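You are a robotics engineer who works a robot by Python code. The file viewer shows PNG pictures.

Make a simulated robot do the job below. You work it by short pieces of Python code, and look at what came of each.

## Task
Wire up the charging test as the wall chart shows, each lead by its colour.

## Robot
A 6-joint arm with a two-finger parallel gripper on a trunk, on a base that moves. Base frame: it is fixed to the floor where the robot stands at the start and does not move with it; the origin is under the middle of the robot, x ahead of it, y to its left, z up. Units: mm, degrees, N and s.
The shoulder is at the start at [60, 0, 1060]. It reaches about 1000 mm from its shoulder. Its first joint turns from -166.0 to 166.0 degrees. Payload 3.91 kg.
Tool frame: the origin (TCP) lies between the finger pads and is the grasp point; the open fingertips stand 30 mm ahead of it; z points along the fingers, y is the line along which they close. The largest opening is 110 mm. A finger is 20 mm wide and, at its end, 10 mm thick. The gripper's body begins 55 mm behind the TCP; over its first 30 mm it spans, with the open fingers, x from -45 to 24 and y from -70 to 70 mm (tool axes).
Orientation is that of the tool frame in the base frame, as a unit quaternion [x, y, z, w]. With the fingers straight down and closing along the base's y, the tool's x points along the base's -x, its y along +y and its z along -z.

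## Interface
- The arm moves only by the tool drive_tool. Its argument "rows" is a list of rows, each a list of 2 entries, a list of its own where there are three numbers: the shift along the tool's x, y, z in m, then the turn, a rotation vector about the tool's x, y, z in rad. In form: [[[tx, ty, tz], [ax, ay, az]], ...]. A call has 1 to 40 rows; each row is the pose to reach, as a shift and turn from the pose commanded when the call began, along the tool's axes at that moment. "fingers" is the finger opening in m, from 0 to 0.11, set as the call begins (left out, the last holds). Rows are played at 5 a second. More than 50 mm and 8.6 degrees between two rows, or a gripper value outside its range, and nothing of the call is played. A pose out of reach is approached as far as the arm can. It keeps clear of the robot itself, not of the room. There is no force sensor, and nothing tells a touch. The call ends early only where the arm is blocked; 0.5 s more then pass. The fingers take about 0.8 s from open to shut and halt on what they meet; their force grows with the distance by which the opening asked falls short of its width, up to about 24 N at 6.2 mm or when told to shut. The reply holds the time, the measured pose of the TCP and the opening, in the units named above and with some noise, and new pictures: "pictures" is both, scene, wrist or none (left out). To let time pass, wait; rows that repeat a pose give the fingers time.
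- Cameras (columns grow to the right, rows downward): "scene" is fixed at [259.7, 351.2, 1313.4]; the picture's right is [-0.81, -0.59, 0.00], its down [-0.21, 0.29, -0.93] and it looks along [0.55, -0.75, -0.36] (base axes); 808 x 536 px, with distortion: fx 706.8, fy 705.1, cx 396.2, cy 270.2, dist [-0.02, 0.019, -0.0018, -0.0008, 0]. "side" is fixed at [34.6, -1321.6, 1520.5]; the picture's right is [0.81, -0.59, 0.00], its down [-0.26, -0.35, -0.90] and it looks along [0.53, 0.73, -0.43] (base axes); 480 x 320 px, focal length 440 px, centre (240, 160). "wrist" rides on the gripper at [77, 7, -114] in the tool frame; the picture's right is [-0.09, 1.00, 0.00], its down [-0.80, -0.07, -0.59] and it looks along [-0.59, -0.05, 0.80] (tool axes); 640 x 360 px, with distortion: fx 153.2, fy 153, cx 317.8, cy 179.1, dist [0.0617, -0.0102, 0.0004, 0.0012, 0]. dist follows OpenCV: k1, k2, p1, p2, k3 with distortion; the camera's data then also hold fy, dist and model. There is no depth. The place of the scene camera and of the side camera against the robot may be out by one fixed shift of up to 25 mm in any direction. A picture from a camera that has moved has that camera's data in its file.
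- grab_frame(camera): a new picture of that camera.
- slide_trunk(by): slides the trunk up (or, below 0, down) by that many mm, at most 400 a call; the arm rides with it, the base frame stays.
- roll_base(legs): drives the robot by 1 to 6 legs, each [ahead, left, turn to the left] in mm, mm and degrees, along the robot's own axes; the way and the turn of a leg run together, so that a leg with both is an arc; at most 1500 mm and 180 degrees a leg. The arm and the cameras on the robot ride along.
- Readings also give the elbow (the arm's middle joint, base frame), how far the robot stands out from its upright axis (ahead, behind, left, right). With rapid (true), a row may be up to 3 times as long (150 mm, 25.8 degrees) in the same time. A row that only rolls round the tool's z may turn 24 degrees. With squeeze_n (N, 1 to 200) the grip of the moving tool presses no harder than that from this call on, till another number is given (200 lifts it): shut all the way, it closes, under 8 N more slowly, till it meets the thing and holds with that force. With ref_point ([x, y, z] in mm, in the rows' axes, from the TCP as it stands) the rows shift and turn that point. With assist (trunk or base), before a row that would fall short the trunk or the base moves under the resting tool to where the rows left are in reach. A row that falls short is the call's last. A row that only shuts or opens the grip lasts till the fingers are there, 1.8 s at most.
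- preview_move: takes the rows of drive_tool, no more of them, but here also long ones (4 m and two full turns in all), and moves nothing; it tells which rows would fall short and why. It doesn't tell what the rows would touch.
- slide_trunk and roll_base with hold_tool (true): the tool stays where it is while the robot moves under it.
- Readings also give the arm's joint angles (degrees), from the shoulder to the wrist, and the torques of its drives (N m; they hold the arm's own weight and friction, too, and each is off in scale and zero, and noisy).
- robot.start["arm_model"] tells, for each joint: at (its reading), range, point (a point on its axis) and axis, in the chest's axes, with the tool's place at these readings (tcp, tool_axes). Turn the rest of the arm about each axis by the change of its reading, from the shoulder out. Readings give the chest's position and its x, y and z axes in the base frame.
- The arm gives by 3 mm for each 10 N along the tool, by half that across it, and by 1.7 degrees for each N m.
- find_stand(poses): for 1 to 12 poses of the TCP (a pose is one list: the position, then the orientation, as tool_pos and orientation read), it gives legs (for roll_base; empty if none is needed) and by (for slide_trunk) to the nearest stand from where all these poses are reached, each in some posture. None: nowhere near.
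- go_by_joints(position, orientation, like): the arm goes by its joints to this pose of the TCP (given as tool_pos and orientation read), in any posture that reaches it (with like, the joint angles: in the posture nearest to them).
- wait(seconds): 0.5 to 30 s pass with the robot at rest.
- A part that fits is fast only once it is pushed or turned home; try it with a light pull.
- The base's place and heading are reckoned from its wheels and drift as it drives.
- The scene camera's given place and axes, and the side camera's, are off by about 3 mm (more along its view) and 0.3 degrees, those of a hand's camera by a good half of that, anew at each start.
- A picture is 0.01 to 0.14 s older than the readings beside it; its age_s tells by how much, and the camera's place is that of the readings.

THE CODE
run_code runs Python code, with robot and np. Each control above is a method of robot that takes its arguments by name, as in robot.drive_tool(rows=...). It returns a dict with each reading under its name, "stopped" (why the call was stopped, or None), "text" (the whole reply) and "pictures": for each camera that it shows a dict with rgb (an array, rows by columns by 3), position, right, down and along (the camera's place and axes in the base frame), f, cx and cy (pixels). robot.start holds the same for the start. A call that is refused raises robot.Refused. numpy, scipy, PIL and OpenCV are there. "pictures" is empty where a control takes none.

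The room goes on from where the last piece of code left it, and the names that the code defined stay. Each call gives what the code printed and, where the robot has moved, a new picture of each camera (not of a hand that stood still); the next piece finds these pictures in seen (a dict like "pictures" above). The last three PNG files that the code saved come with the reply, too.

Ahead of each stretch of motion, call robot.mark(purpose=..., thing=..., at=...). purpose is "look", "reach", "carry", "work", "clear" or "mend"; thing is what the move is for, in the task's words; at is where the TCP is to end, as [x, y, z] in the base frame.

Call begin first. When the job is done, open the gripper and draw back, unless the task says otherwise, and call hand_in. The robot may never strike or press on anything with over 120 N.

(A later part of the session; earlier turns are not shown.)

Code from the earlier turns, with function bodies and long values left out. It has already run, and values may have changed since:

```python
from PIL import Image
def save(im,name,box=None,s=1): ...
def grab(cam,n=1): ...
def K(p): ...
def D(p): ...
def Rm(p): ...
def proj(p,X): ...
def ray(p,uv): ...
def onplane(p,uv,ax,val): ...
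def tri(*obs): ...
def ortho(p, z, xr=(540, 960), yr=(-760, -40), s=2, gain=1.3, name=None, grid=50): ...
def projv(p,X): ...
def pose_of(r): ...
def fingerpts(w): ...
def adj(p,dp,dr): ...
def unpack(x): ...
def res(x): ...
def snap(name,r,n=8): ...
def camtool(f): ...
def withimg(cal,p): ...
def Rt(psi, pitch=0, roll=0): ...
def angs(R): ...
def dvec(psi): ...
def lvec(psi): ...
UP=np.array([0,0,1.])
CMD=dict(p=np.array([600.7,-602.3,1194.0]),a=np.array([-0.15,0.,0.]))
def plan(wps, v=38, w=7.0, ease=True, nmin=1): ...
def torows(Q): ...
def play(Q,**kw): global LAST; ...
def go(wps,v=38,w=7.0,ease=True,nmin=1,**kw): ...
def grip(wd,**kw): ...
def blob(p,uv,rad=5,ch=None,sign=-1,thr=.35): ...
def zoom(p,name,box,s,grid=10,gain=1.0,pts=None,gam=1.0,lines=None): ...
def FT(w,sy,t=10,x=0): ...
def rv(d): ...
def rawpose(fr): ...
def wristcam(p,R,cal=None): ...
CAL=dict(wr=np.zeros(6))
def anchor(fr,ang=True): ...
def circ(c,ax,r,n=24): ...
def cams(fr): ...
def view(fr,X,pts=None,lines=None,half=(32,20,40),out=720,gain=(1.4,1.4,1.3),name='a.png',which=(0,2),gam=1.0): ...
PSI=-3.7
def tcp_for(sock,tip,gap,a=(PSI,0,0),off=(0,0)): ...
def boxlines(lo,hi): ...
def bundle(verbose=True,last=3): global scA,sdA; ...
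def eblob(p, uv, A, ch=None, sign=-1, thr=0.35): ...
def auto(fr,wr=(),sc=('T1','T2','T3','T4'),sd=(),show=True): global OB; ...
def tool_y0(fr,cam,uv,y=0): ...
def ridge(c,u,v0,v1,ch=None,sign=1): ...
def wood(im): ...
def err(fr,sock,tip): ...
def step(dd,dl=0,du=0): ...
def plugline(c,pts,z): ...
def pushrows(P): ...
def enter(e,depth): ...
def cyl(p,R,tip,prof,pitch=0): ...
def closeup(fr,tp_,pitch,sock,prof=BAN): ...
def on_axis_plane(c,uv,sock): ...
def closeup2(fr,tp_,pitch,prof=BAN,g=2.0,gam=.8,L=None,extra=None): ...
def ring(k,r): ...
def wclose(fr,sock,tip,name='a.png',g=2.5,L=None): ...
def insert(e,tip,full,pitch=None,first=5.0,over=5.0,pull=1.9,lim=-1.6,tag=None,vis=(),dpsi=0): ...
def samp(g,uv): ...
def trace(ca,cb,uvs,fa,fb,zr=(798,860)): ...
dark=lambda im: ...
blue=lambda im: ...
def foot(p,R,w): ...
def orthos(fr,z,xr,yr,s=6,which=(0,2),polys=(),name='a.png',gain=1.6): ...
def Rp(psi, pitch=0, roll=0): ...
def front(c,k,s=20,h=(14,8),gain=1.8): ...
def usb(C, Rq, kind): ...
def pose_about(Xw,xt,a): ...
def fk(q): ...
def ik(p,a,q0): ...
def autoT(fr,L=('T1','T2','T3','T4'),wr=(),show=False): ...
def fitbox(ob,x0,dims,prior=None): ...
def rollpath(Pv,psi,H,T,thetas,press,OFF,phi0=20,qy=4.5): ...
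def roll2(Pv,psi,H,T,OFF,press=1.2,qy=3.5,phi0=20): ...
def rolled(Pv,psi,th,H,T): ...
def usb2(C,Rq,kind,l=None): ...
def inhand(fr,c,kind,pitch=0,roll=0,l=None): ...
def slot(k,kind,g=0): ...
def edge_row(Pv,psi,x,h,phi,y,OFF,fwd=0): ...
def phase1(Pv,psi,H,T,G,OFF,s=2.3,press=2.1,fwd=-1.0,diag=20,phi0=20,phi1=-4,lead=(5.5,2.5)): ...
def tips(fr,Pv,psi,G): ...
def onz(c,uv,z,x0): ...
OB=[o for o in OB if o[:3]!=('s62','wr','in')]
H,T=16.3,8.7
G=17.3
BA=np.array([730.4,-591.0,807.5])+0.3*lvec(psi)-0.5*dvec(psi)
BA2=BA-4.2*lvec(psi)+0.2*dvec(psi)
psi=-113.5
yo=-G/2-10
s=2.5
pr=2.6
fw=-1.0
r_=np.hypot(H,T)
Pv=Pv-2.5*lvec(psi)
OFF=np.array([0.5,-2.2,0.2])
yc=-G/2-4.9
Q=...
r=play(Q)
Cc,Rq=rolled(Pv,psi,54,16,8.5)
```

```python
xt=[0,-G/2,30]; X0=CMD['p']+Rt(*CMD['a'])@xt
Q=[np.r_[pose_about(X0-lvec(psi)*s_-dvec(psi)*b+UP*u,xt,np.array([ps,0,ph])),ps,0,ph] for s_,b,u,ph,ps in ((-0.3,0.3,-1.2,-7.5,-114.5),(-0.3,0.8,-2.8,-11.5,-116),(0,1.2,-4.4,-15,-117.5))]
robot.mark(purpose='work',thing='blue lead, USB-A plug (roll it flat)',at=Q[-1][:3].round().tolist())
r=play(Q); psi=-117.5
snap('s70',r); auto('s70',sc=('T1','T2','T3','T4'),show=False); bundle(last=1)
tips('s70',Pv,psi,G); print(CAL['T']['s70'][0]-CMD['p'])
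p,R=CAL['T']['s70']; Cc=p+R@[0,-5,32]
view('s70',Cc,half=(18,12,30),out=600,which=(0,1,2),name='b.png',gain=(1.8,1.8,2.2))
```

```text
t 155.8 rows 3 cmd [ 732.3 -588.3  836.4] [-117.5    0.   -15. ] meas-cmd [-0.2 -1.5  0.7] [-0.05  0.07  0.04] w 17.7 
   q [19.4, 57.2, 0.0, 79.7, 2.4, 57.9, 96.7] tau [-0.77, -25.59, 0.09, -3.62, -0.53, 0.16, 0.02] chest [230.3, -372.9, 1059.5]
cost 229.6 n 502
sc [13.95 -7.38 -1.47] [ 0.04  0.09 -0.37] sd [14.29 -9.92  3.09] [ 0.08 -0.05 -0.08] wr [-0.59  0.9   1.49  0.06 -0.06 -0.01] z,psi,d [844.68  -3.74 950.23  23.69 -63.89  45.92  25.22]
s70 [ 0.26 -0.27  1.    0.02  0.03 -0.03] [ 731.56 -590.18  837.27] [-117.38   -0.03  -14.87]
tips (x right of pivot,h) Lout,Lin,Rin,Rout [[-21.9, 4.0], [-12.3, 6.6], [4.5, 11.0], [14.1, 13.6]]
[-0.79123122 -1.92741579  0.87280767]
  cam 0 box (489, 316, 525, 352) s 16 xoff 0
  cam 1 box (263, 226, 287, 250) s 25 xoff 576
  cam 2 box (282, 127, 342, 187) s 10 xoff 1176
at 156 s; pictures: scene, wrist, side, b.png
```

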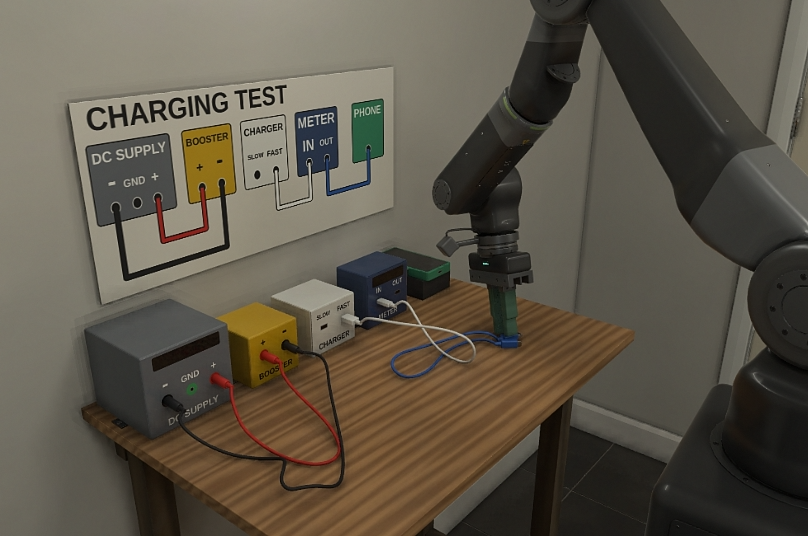

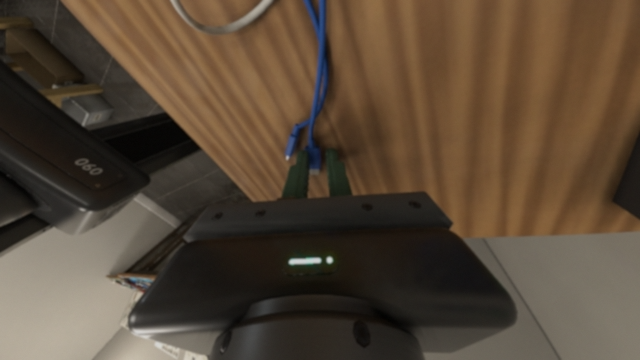

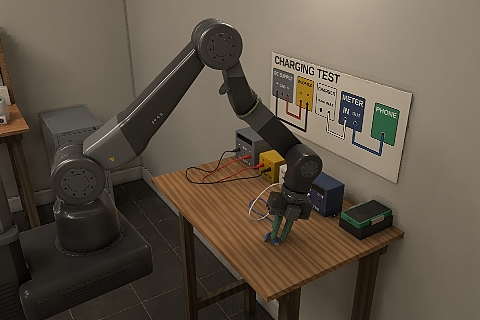

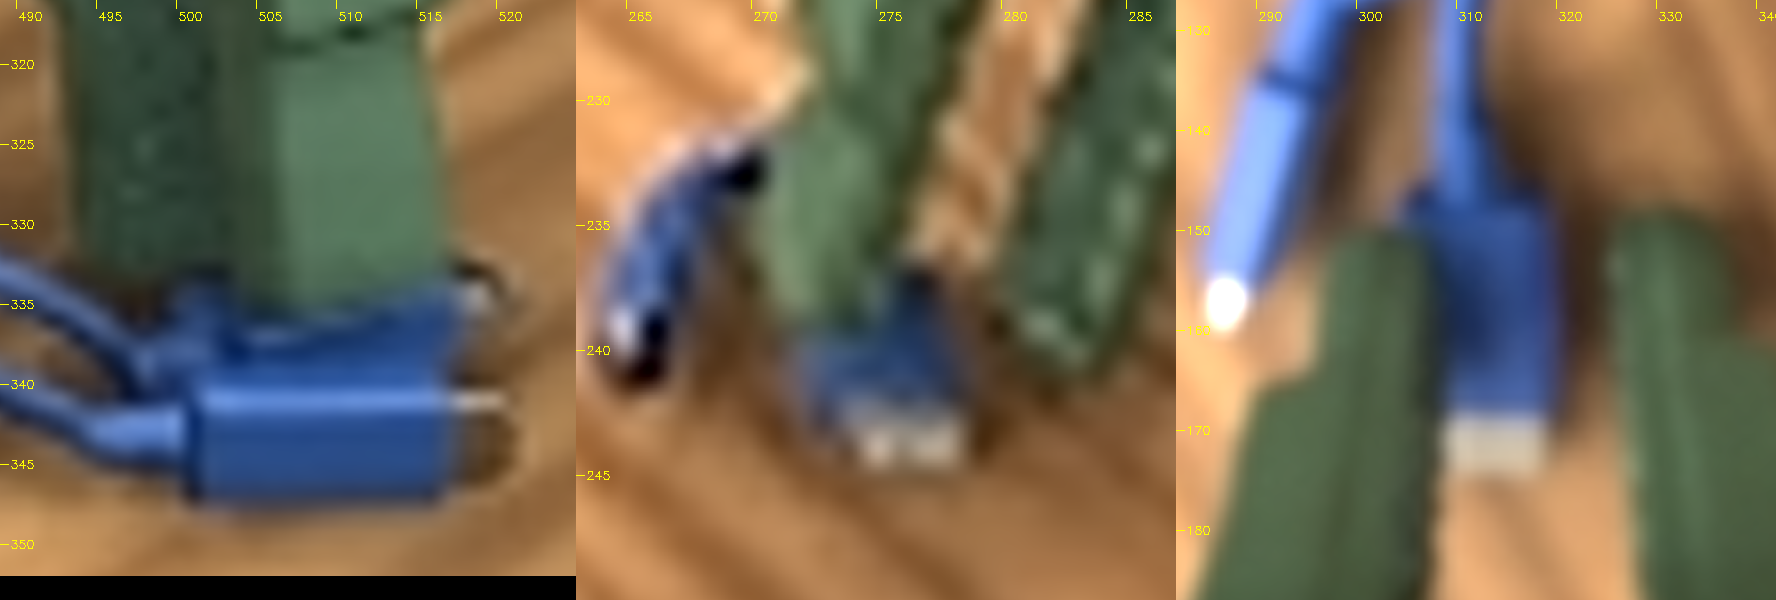

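```python
X0=CMD['p']+Rt(*CMD['a'])@xt; G=17.0
Q=[np.r_[pose_about(X0-lvec(ps)*s_-dvec(psi)*b+UP*u,xt,np.array([ps,0,ph])),ps,0,ph] for s_,b,u,ph,ps in ((0,0.2,-0.3,-15.5,-118.5),(0,0.5,-0.6,-16,-119.5),(0.3,0.8,-.8,-16.5,-120.5),(1.2,1,-.9,-16.5,-121.5),(3.2,1.2,-.9,-16.5,-122.5),(5.6,1.4,-.9,-16.5,-123.5),(8,1.5,-.9,-16.5,-124))]
robot.mark(purpose='reach',thing='blue lead, USB-A plug',at=Q[-1][:3].round().tolist())
r=play(Q,fingers=G/1000); psi=-124
snap('s71',r); auto('s71',sc=('T1','T2','T3','T4'),show=False); bundle(last=1)
tips('s71',Pv,psi,G); print(CAL['T']['s71'][0]-CMD['p'])
p,R=CAL['T']['s71']; Cc=p+R@[0,-5,32]
view('s71',Cc,half=(18,12,30),out=600,which=(0,1,2),name='b.png',gain=(1.8,1.8,2.2))
```

```text
t 157.5 rows 7 cmd [ 726.1 -584.4  835.1] [-124.     0.   -16.5] meas-cmd [-0.5 -1.3  0.1] [ 0.17 -0.09 -0.27] w 17.7 
   q [20.1, 57.3, 0.0, 79.7, 4.6, 59.1, 101.0] tau [-1.09, -25.94, 0.28, -3.55, -0.51, 0.24, 0.05] chest [230.1, -372.9, 1059.5]
cost 233.0 n 506
sc [14.16 -7.32 -1.54] [ 0.04  0.1  -0.38] sd [14.36 -9.84  3.06] [ 0.08 -0.05 -0.08] wr [-0.57  0.9   1.49  0.06 -0.06 -0.01] z,psi,d [844.68  -3.74 950.22  23.7  -63.89  45.92  25.22]
s71 [ 0.35  0.14  0.26  0.01 -0.01  0.06] [ 725.31 -586.35  835.81] [-123.74   -0.03  -16.52]
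tips (x right of pivot,h) Lout,Lin,Rin,Rout [[-13.2, 2.3], [-3.6, 5.1], [12.7, 10.0], [22.3, 12.8]]
[-0.738535   -1.94355522  0.74338039]
  cam 0 box (491, 319, 527, 355) s 16 xoff 0
  cam 1 box (260, 226, 284, 250) s 25 xoff 576
  cam 2 box (282, 127, 342, 187) s 10 xoff 1176
at 158 s; pictures: scene, wrist, side, b.png
```

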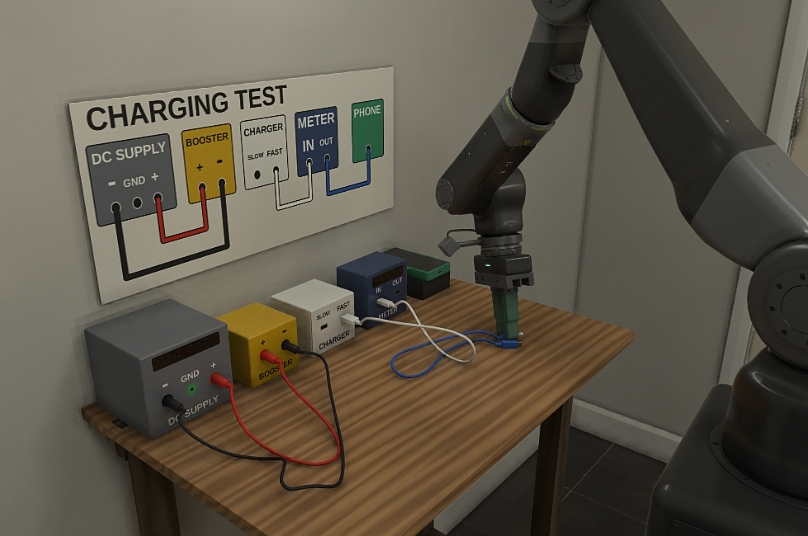

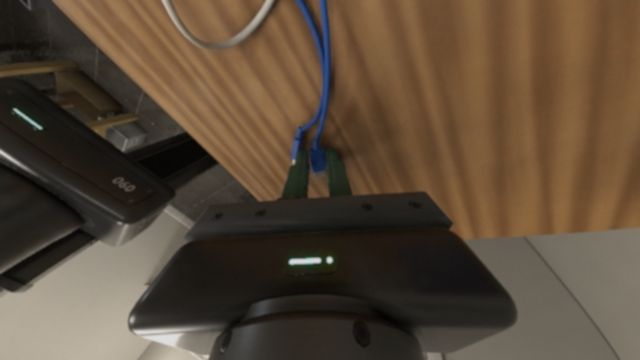

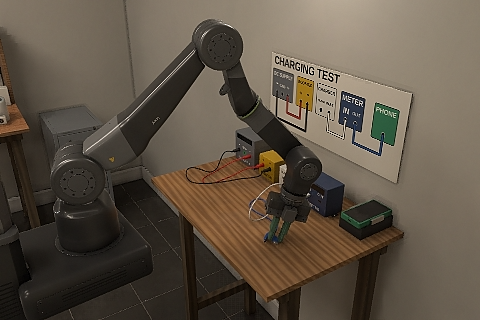

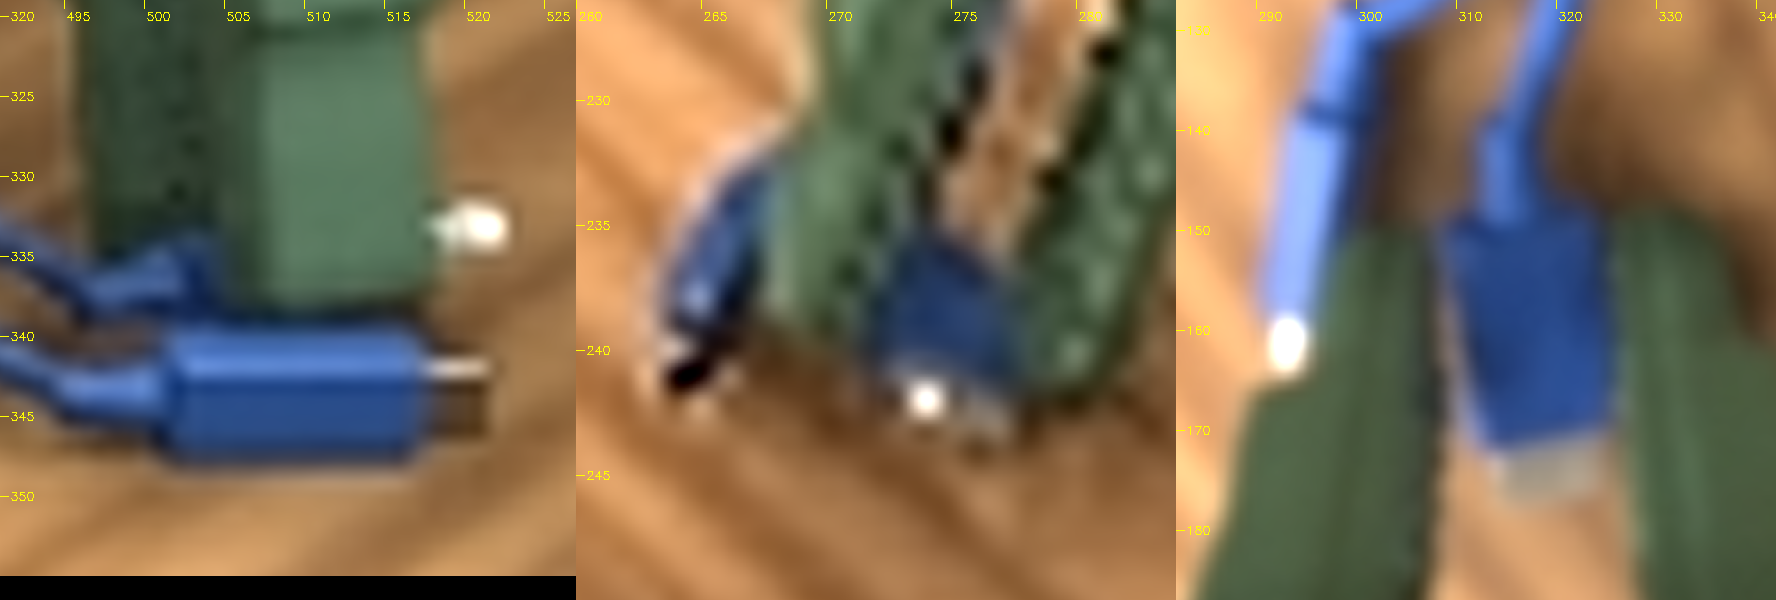

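```python
X0=CMD['p']+Rt(*CMD['a'])@[0,0,30]
print(X0)
Q=[np.r_[pose_about(np.r_[X0[:2]+lvec(psi)[:2]*s_,z],[0,0,30],np.array([psi,0,ph])),psi,0,ph] for s_,z,ph in ((2.2,X0[2]-.1,-16),(5,805.6,-14),(6.5,804.1,-11),(7,802.4,-7.5),(7,800.8,-4),(7,799.5,-1.3),(7,798.6,0))]
robot.mark(purpose='reach',thing='blue lead, USB-A plug',at=Q[-1][:3].round().tolist())
r=play(Q,fingers=0,squeeze_n=2.5)
snap('s72',r); auto('s72',sc=('T1','T2','T3','T4'),show=False); bundle(last=1)
tips('s72',Pv,psi,16)
p,R=CAL['T']['s72']; Cc=p+R@[0,0,28]
view('s72',Cc,lines=inhand('s72',[-2.2,0,26],'A',l=8),half=(16,10,24),out=600,which=(0,1,2),name='a.png',gain=(1.8,1.8,2.2))
view('s72',Cc,half=(16,10,24),out=600,which=(0,1,2),name='b.png',gain=(1.8,1.8,2.2))
```

```text
[ 718.98651359 -579.64407113  806.30146055]
t 159.5 rows 7 cmd [ 724.8 -583.6  828.6] [-124.    0.    0.] meas-cmd [ 0.1 -0.9  1.9] [0.21 0.   0.  ] w 16.2 
   q [18.4, 53.0, 0.0, 91.8, 0.0, 35.1, 105.5] tau [-0.61, -23.17, 0.48, -2.16, -0.34, -0.11, -0.04] chest [229.9, -372.7, 1059.5]
cost 235.5 n 510
sc [14.2  -7.32 -1.5 ] [ 0.04  0.1  -0.38] sd [14.39 -9.83  3.08] [ 0.08 -0.05 -0.08] wr [-0.58  0.9   1.49  0.06 -0.06 -0.01] z,psi,d [844.68  -3.74 950.22  23.7  -63.89  45.92  25.22]
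s72 [ 0.04  0.07 -0.02 -0.02 -0.02  0.01] [ 723.83 -585.87  829.87] [-123.78   -0.07    0.19]
tips (x right of pivot,h) Lout,Lin,Rin,Rout [[-20.6, 0.4], [-10.6, 0.4], [5.4, 0.3], [15.4, 0.3]]
  cam 0 box (489, 320, 521, 352) s 18 xoff 0
  cam 1 box (266, 230, 286, 250) s 30 xoff 576
  cam 2 box (293, 134, 341, 182) s 12 xoff 1176
  cam 0 box (489, 320, 521, 352) s 18 xoff 0
  cam 1 box (266, 230, 286, 250) s 30 xoff 576
  cam 2 box (293, 134, 341, 182) s 12 xoff 1176
at 160 s; pictures: scene, wrist, side, a.png, b.png
```

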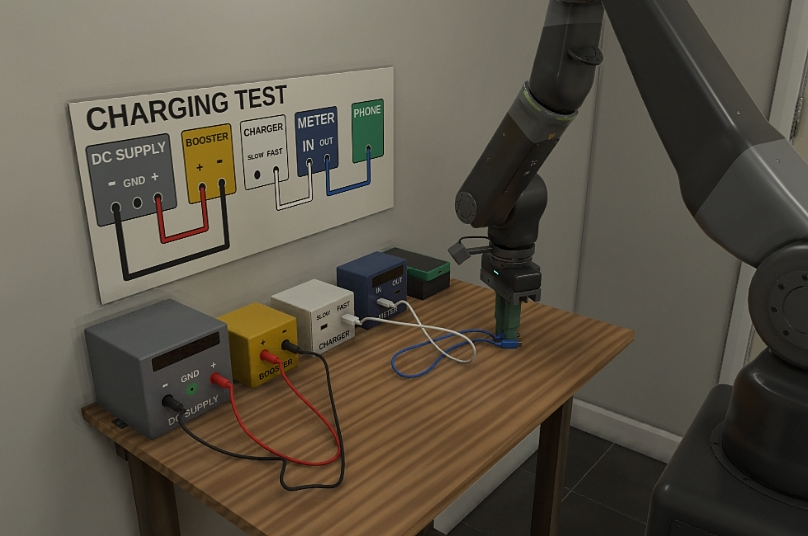

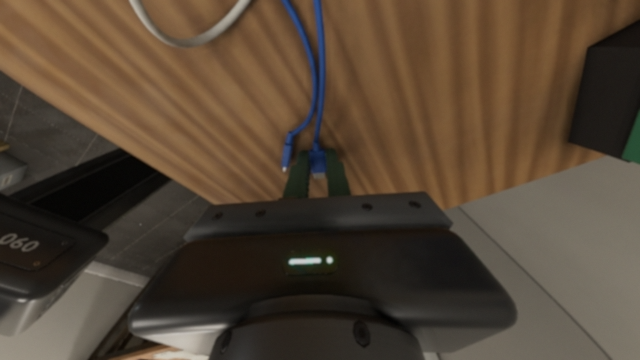

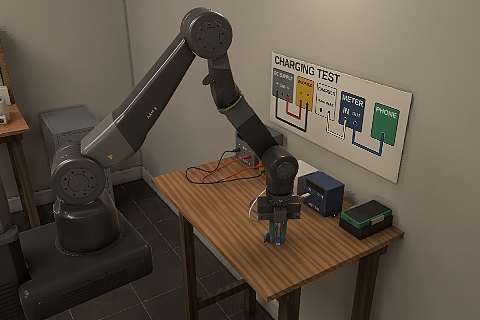

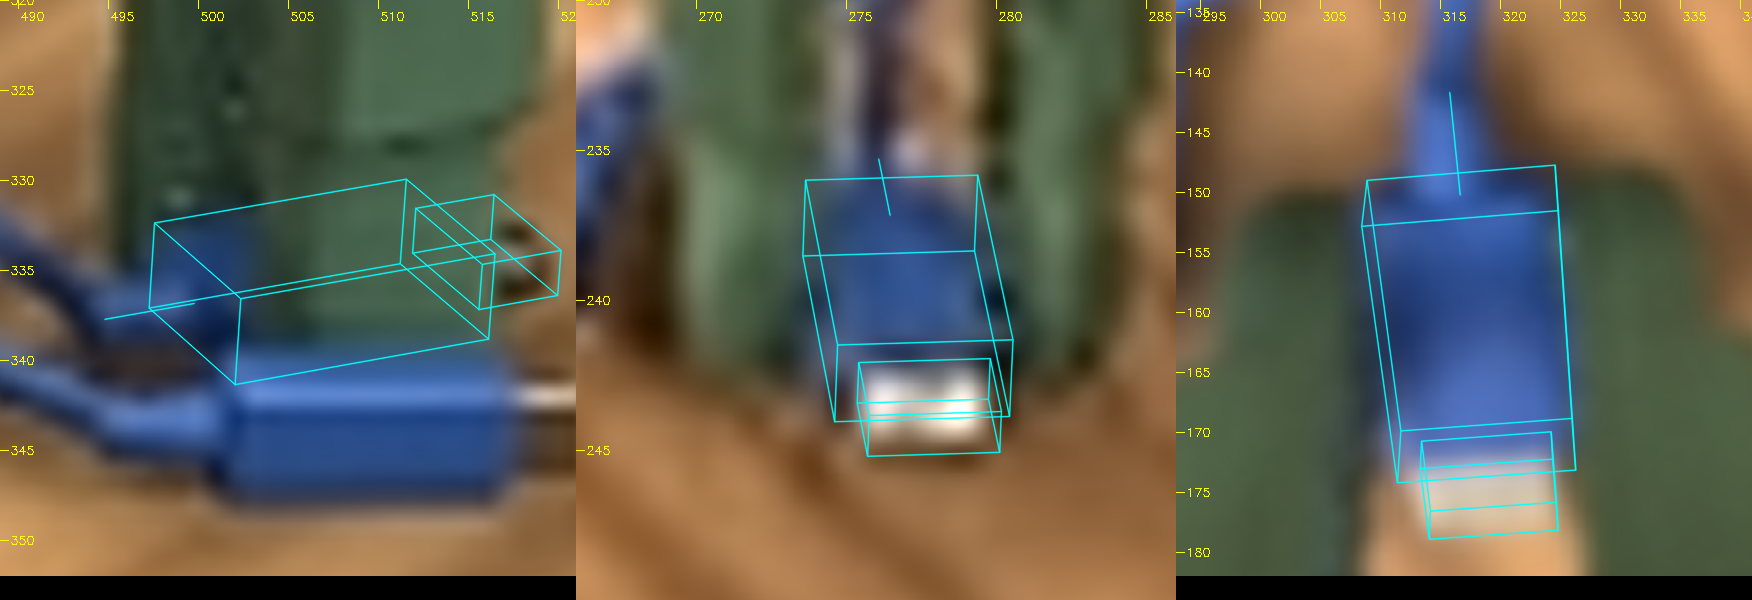

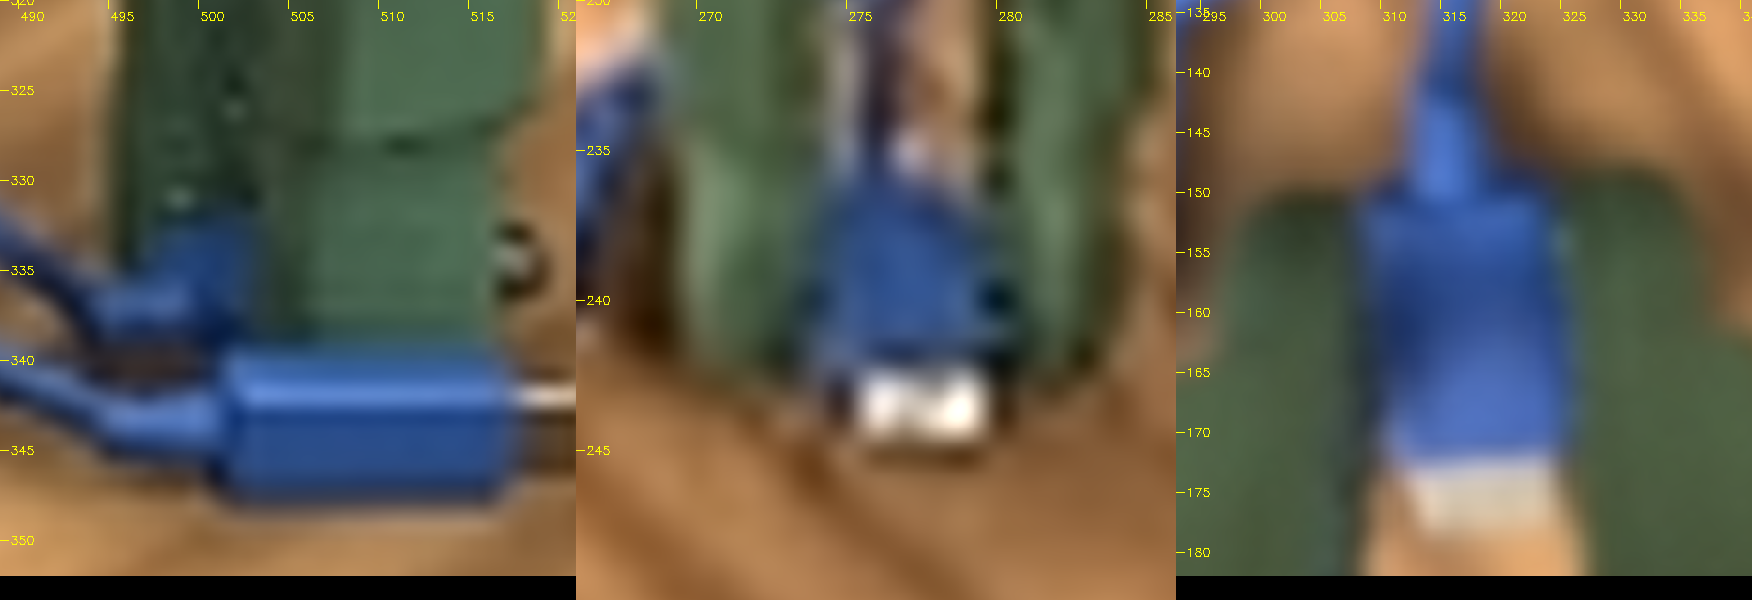

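```python
cA=np.array([-1.6,0,25.9]); tipA=cA+[-20.8,0,0]
pre=tcp_for('out',tipA,4.5,off=(0.4,0))-np.array([0.0,-1.0,-0.2])
print(pre)
robot.mark(purpose='carry',thing='blue lead, USB-A plug to METER OUT',at=pre.round().tolist())
p0=CMD['p'].copy()
Q=plan([(p0+[2,-3,16],-122),([760,-612,868],-93),([820,-600,877],-48),([868,-560,874],-10),(pre+step(-7,0,0.5),PSI),(pre,PSI)],v=32,w=7.8)
Q=np.vstack([[np.r_[p0+[0,0,.9],CMD['a']]],Q])
r=play(Q,fingers=0,squeeze_n=200)
snap('s73',r); auto('s73',wr=('slow','ph'),sc=('T1','T2','T3','T4')); bundle(last=1)
e=err('s73','out',tipA)
closeup2('s73',tipA,0,L=inhand('s73',cA,'A',l=8)+[slot('out','A')],g=1.8)
wclose('s73','out',tipA,g=2.6,L=inhand('s73',cA,'A',l=8)+[slot('out','A')],name='b.png')
```

```text
[ 889.1017573  -551.34644887  870.82714764]
t 163.8 rows 19 cmd [ 889.1 -551.3  870.8] [-3.7  0.   0. ] meas-cmd [-1.4 -2.1 -0.4] [-0.08  0.23  0.01] w 15.0 
   q [10.8, 60.1, 0.0, 63.2, 0.1, 56.4, -6.9] tau [-1.55, -28.59, 0.31, -5.88, -0.76, 0.04, 0.05] chest [230.4, -372.6, 1059.5]
 wr slow [490.54 167.49] [-1.17 -1.15] 106
 wr ph [214.93 187.35] [ 0.62 -0.88] 29
 sc T1 [438.7  240.23] [ 0.1  -1.05] 16
 sc T2 [431.1  243.47] [-0.01 -0.92] 24
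 sc T3 [411.92 251.67] [-0.08 -0.69] 30
 sc T4 [403.84 254.94] [ 0.05 -0.83] 33
cost 239.4 n 516
sc [14.19 -7.36 -1.42] [ 0.04  0.1  -0.38] sd [14.39 -9.83  3.1 ] [ 0.08 -0.04 -0.08] wr [-0.58  0.9   1.5   0.06 -0.06 -0.  ] z,psi,d [844.65  -3.75 950.25  23.7  -63.89  45.92  25.22]
s73 [ 0.18 -0.1   1.38  0.03 -0.03 -0.02] [ 888.79 -552.55  871.5 ] [-3.78  0.21  0.19]
tip rel. socket (depth,left,up) [-4.69  0.23  0.98] ang [-3.78  0.21  0.19]
at 164 s; pictures: scene, wrist, side, a.png, b.png
```

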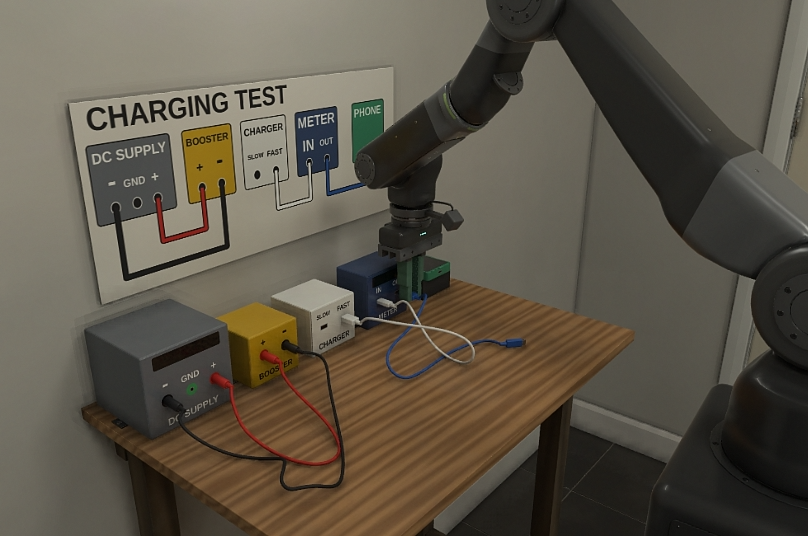

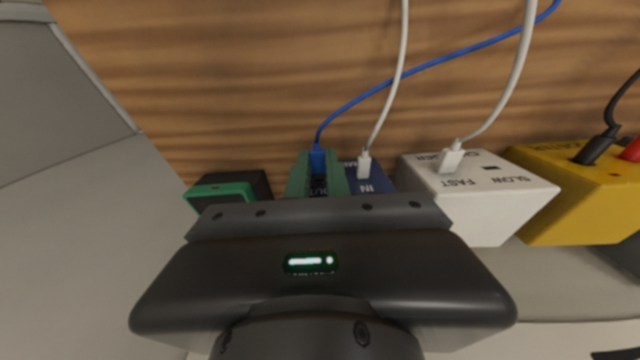

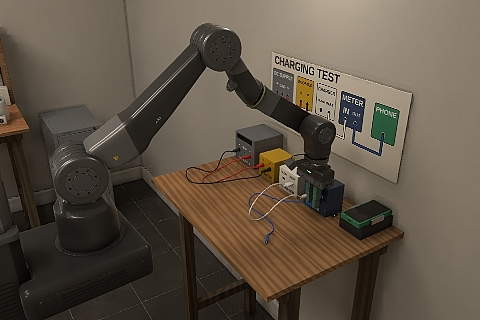

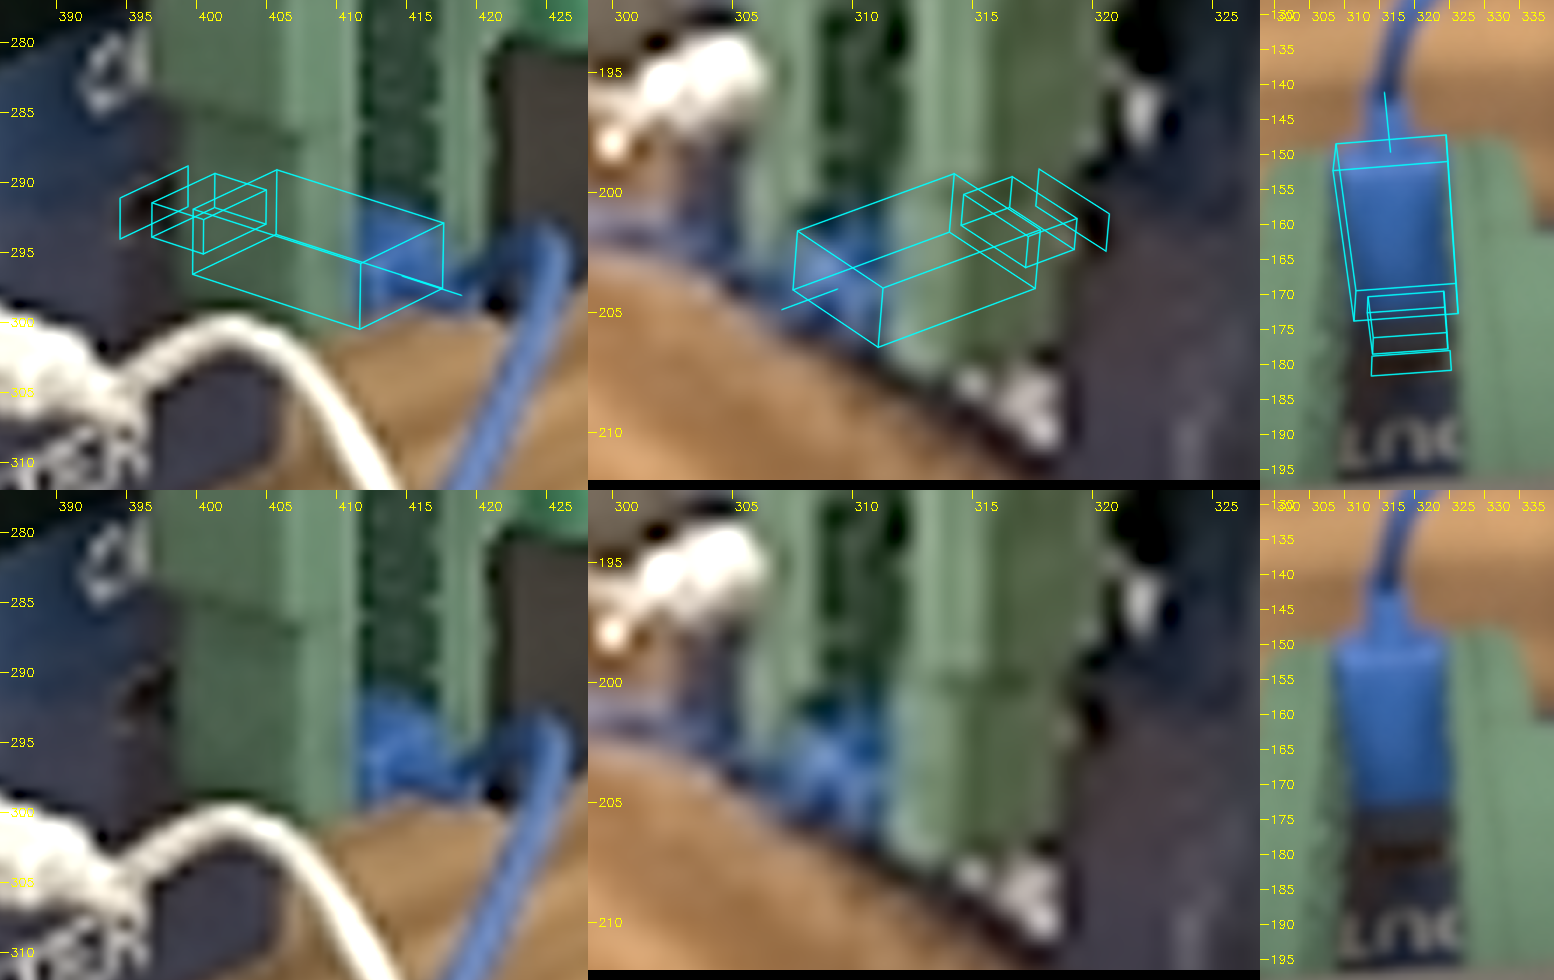

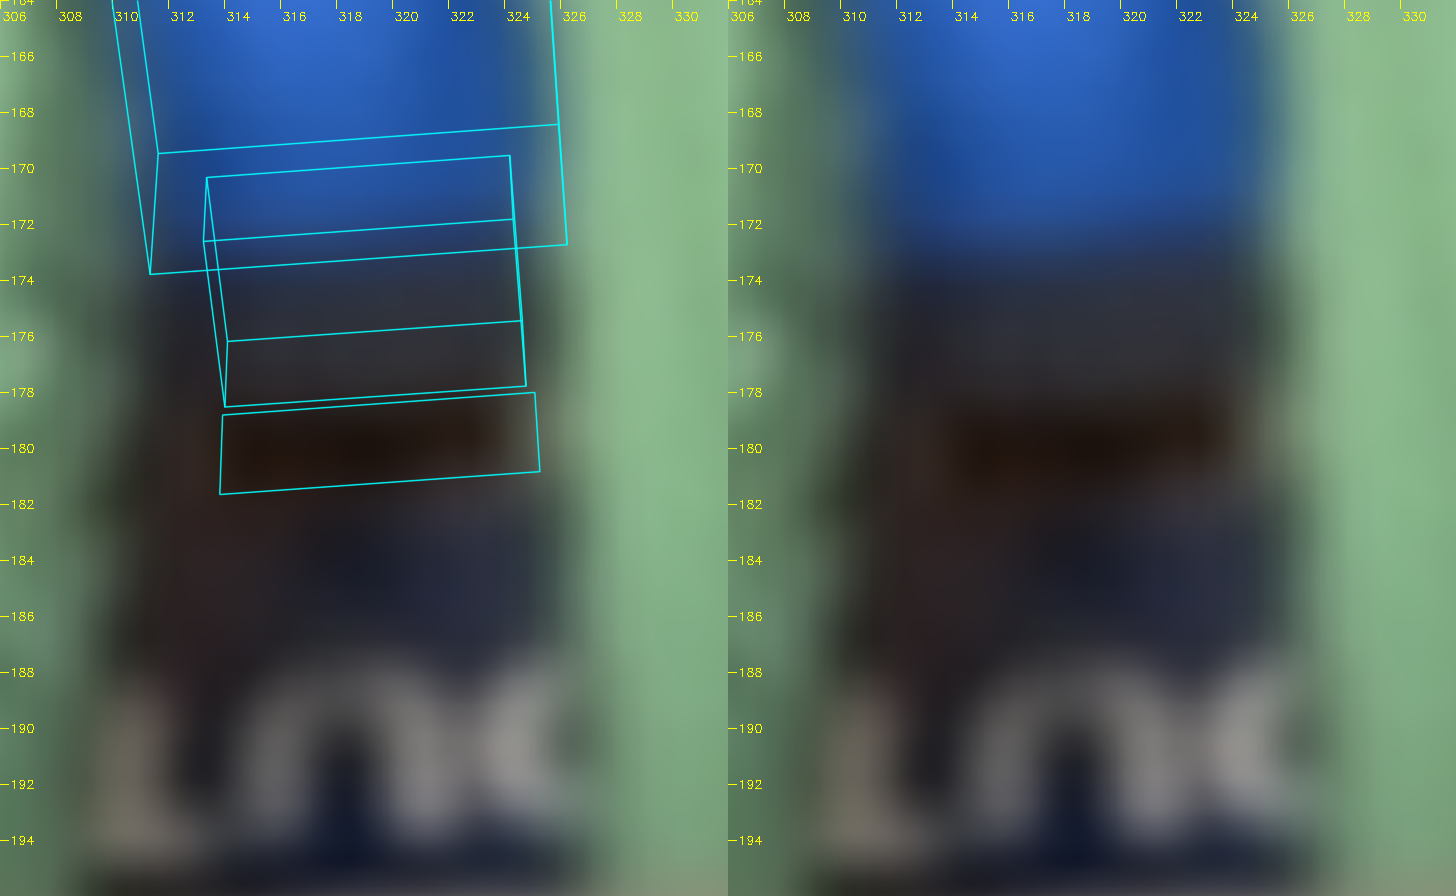

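```python
robot.mark(purpose='work',thing='blue lead, USB-A plug into METER OUT',at=tcp_for('out',tipA,-8).round().tolist())
P,ok=insert(e-np.array([0,0.35,0.1]),tipA,8.0,first=4.0,over=5.0,lim=-2.1)
snap('s74',LAST); auto('s74',wr=('slow','ph'),sc=('T1','T2','T3','T4'),show=False); bundle(last=1)
e=err('s74','out',tipA)
closeup2('s74',tipA,0,L=inhand('s74',cA,'A',l=8)+[slot('out','A')],g=1.8)
```

```text
t 164.8 rows 4 cmd [ 897.8 -551.8  869.9] [-3.7  0.   0. ] meas-cmd [-0.7 -0.8  0.4] [-0.08 -0.12  0.11] w 15.0 
   q [10.7, 61.1, 0.0, 61.2, 0.0, 57.7, -6.8] tau [-1.51, -29.01, 0.49, -7.81, -0.72, -0.94, 0.05] chest [229.9, -372.5, 1059.5]
t 165.7 rows 4 cmd [ 906.8 -552.4  869.9] [-3.7  0.   0. ] meas-cmd [-5.  -0.9  0.9] [-0.2  -0.46 -0.02] w 15.0 
   q [10.6, 62.1, 0.0, 59.2, 0.0, 59.2, -6.7] tau [-2.91, -30.56, 0.23, -10.93, -0.84, -2.67, 0.04] chest [227.7, -373.2, 1060.2]
cost 256.3 n 522
sc [14.15 -7.4  -1.45] [ 0.04  0.1  -0.38] sd [14.45 -9.74  3.06] [ 0.08 -0.04 -0.08] wr [-0.56  0.9   1.5   0.06 -0.06 -0.  ] z,psi,d [844.65  -3.75 950.24  23.72 -63.89  45.92  25.22]
s74 [ 0.07 -0.44  0.33  0.06 -0.04 -0.04] [ 902.23 -553.54  870.24] [-3.84 -0.45  0.3 ]
  big ('s74', 'sc', 'T1') [-1.15 -0.78]
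tip rel. socket (depth,left,up) [ 8.51  0.1  -0.54] ang [-3.84 -0.45  0.3 ]
at 166 s; pictures: scene, wrist, side, a.png
```

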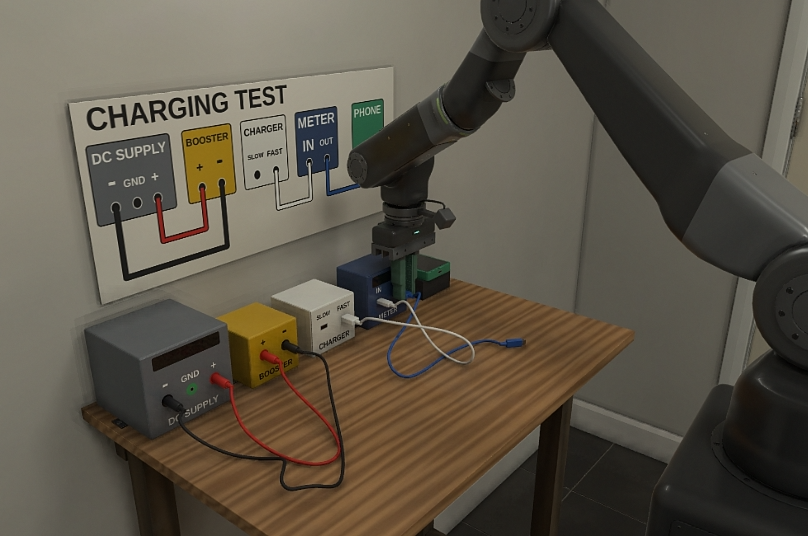

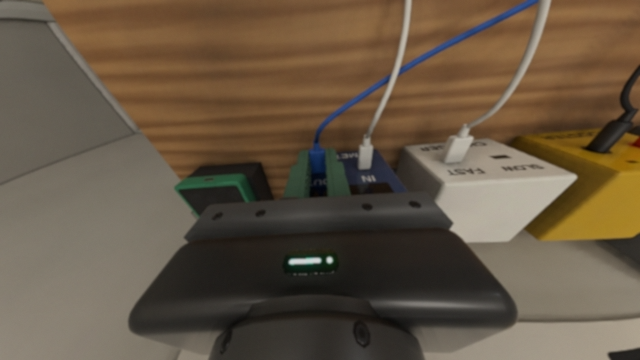

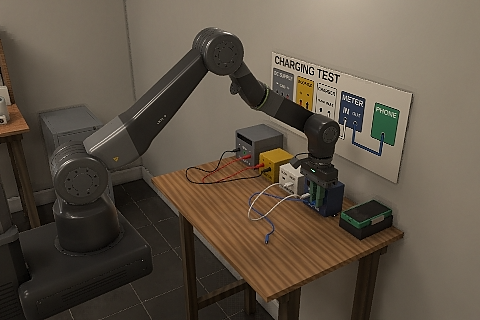

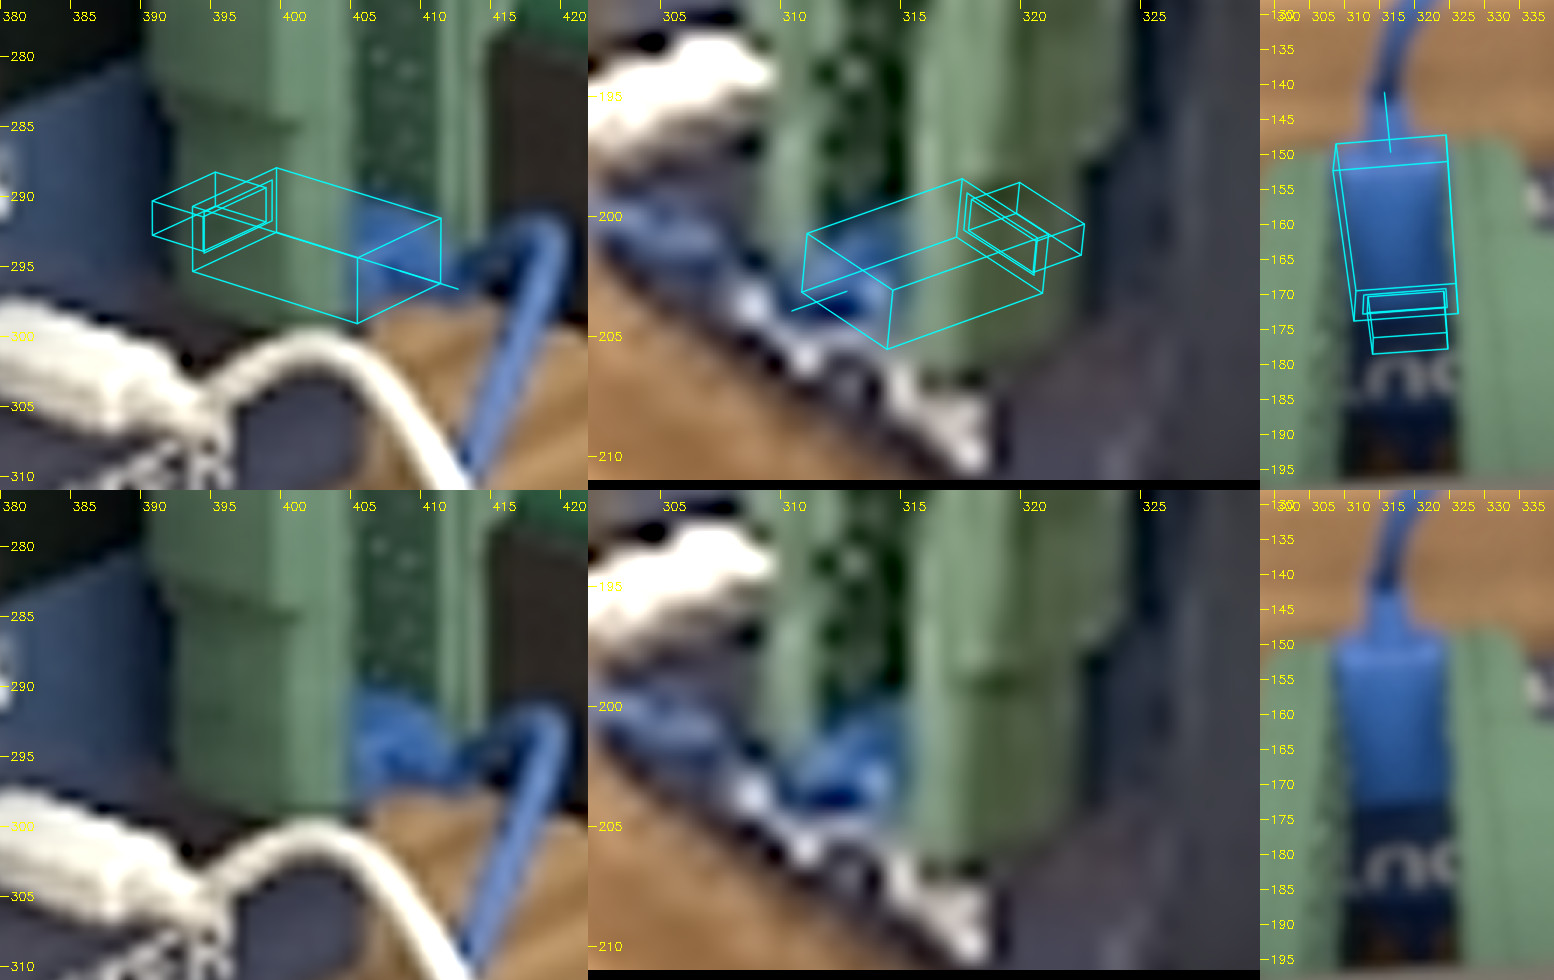

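```python
OB=[o for o in OB if o[:3]!=('s74','sc','T1')]
robot.mark(purpose='work',thing='blue lead, USB-A plug (light pull)',at=P(7)[:3].round().tolist())
r=play([P(9.8),P(6.9)])
snap('s75',LAST); auto('s75',wr=('slow','ph'),sc=('T2','T3','T4'),show=False); bundle(last=1)
e=err('s75','out',tipA)
C=cams('s75'); 
a=ortho(C[0],803,xr=(620,930),yr=(-680,-330),s=2.5); b=ortho(C[1],803,xr=(620,930),yr=(-680,-330),s=2.5)
Image.fromarray(np.hstack([a,b])).save('c.png')
BC=np.array([704,-568,805.9])
view('s75',BC,lines=usb2(BC,Rp(-135,0,90),'C'),half=(20,14,24),out=720,which=(0,1),name='a.png',gain=(1.8,1.8,1.3))
```

```text
t 166.5 rows 2 cmd [ 900.7 -552.   869.9] [-3.7  0.   0. ] meas-cmd [ 0.7 -1.2  0.6] [-0.08  0.23  0.01] w 15.0 
   q [10.6, 61.5, 0.0, 60.4, 0.0, 57.7, -6.7] tau [-0.71, -28.72, -0.28, -4.49, -0.39, 0.55, 0.01] chest [230.3, -372.8, 1058.9]
cost 245.3 n 526
sc [14.33 -7.4  -1.4 ] [ 0.04  0.11 -0.38] sd [14.55 -9.53  3.01] [ 0.09 -0.04 -0.09] wr [-0.58  0.9   1.52  0.05 -0.06  0.01] z,psi,d [844.64  -3.76 950.26  23.71 -63.88  45.91  25.22]
s75 [ 0.33 -0.45  0.24 -0.03 -0.05 -0.06] [ 902.   -553.31  869.97] [-3.78  0.3   0.15]
tip rel. socket (depth,left,up) [ 8.66  0.25 -0.51] ang [-3.78  0.3   0.15]
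  cam 0 box (491, 322, 531, 362) s 18 xoff 0
  cam 1 box (253, 224, 281, 252) s 25 xoff 720
at 167 s; pictures: scene, wrist, side, c.png, a.png
```

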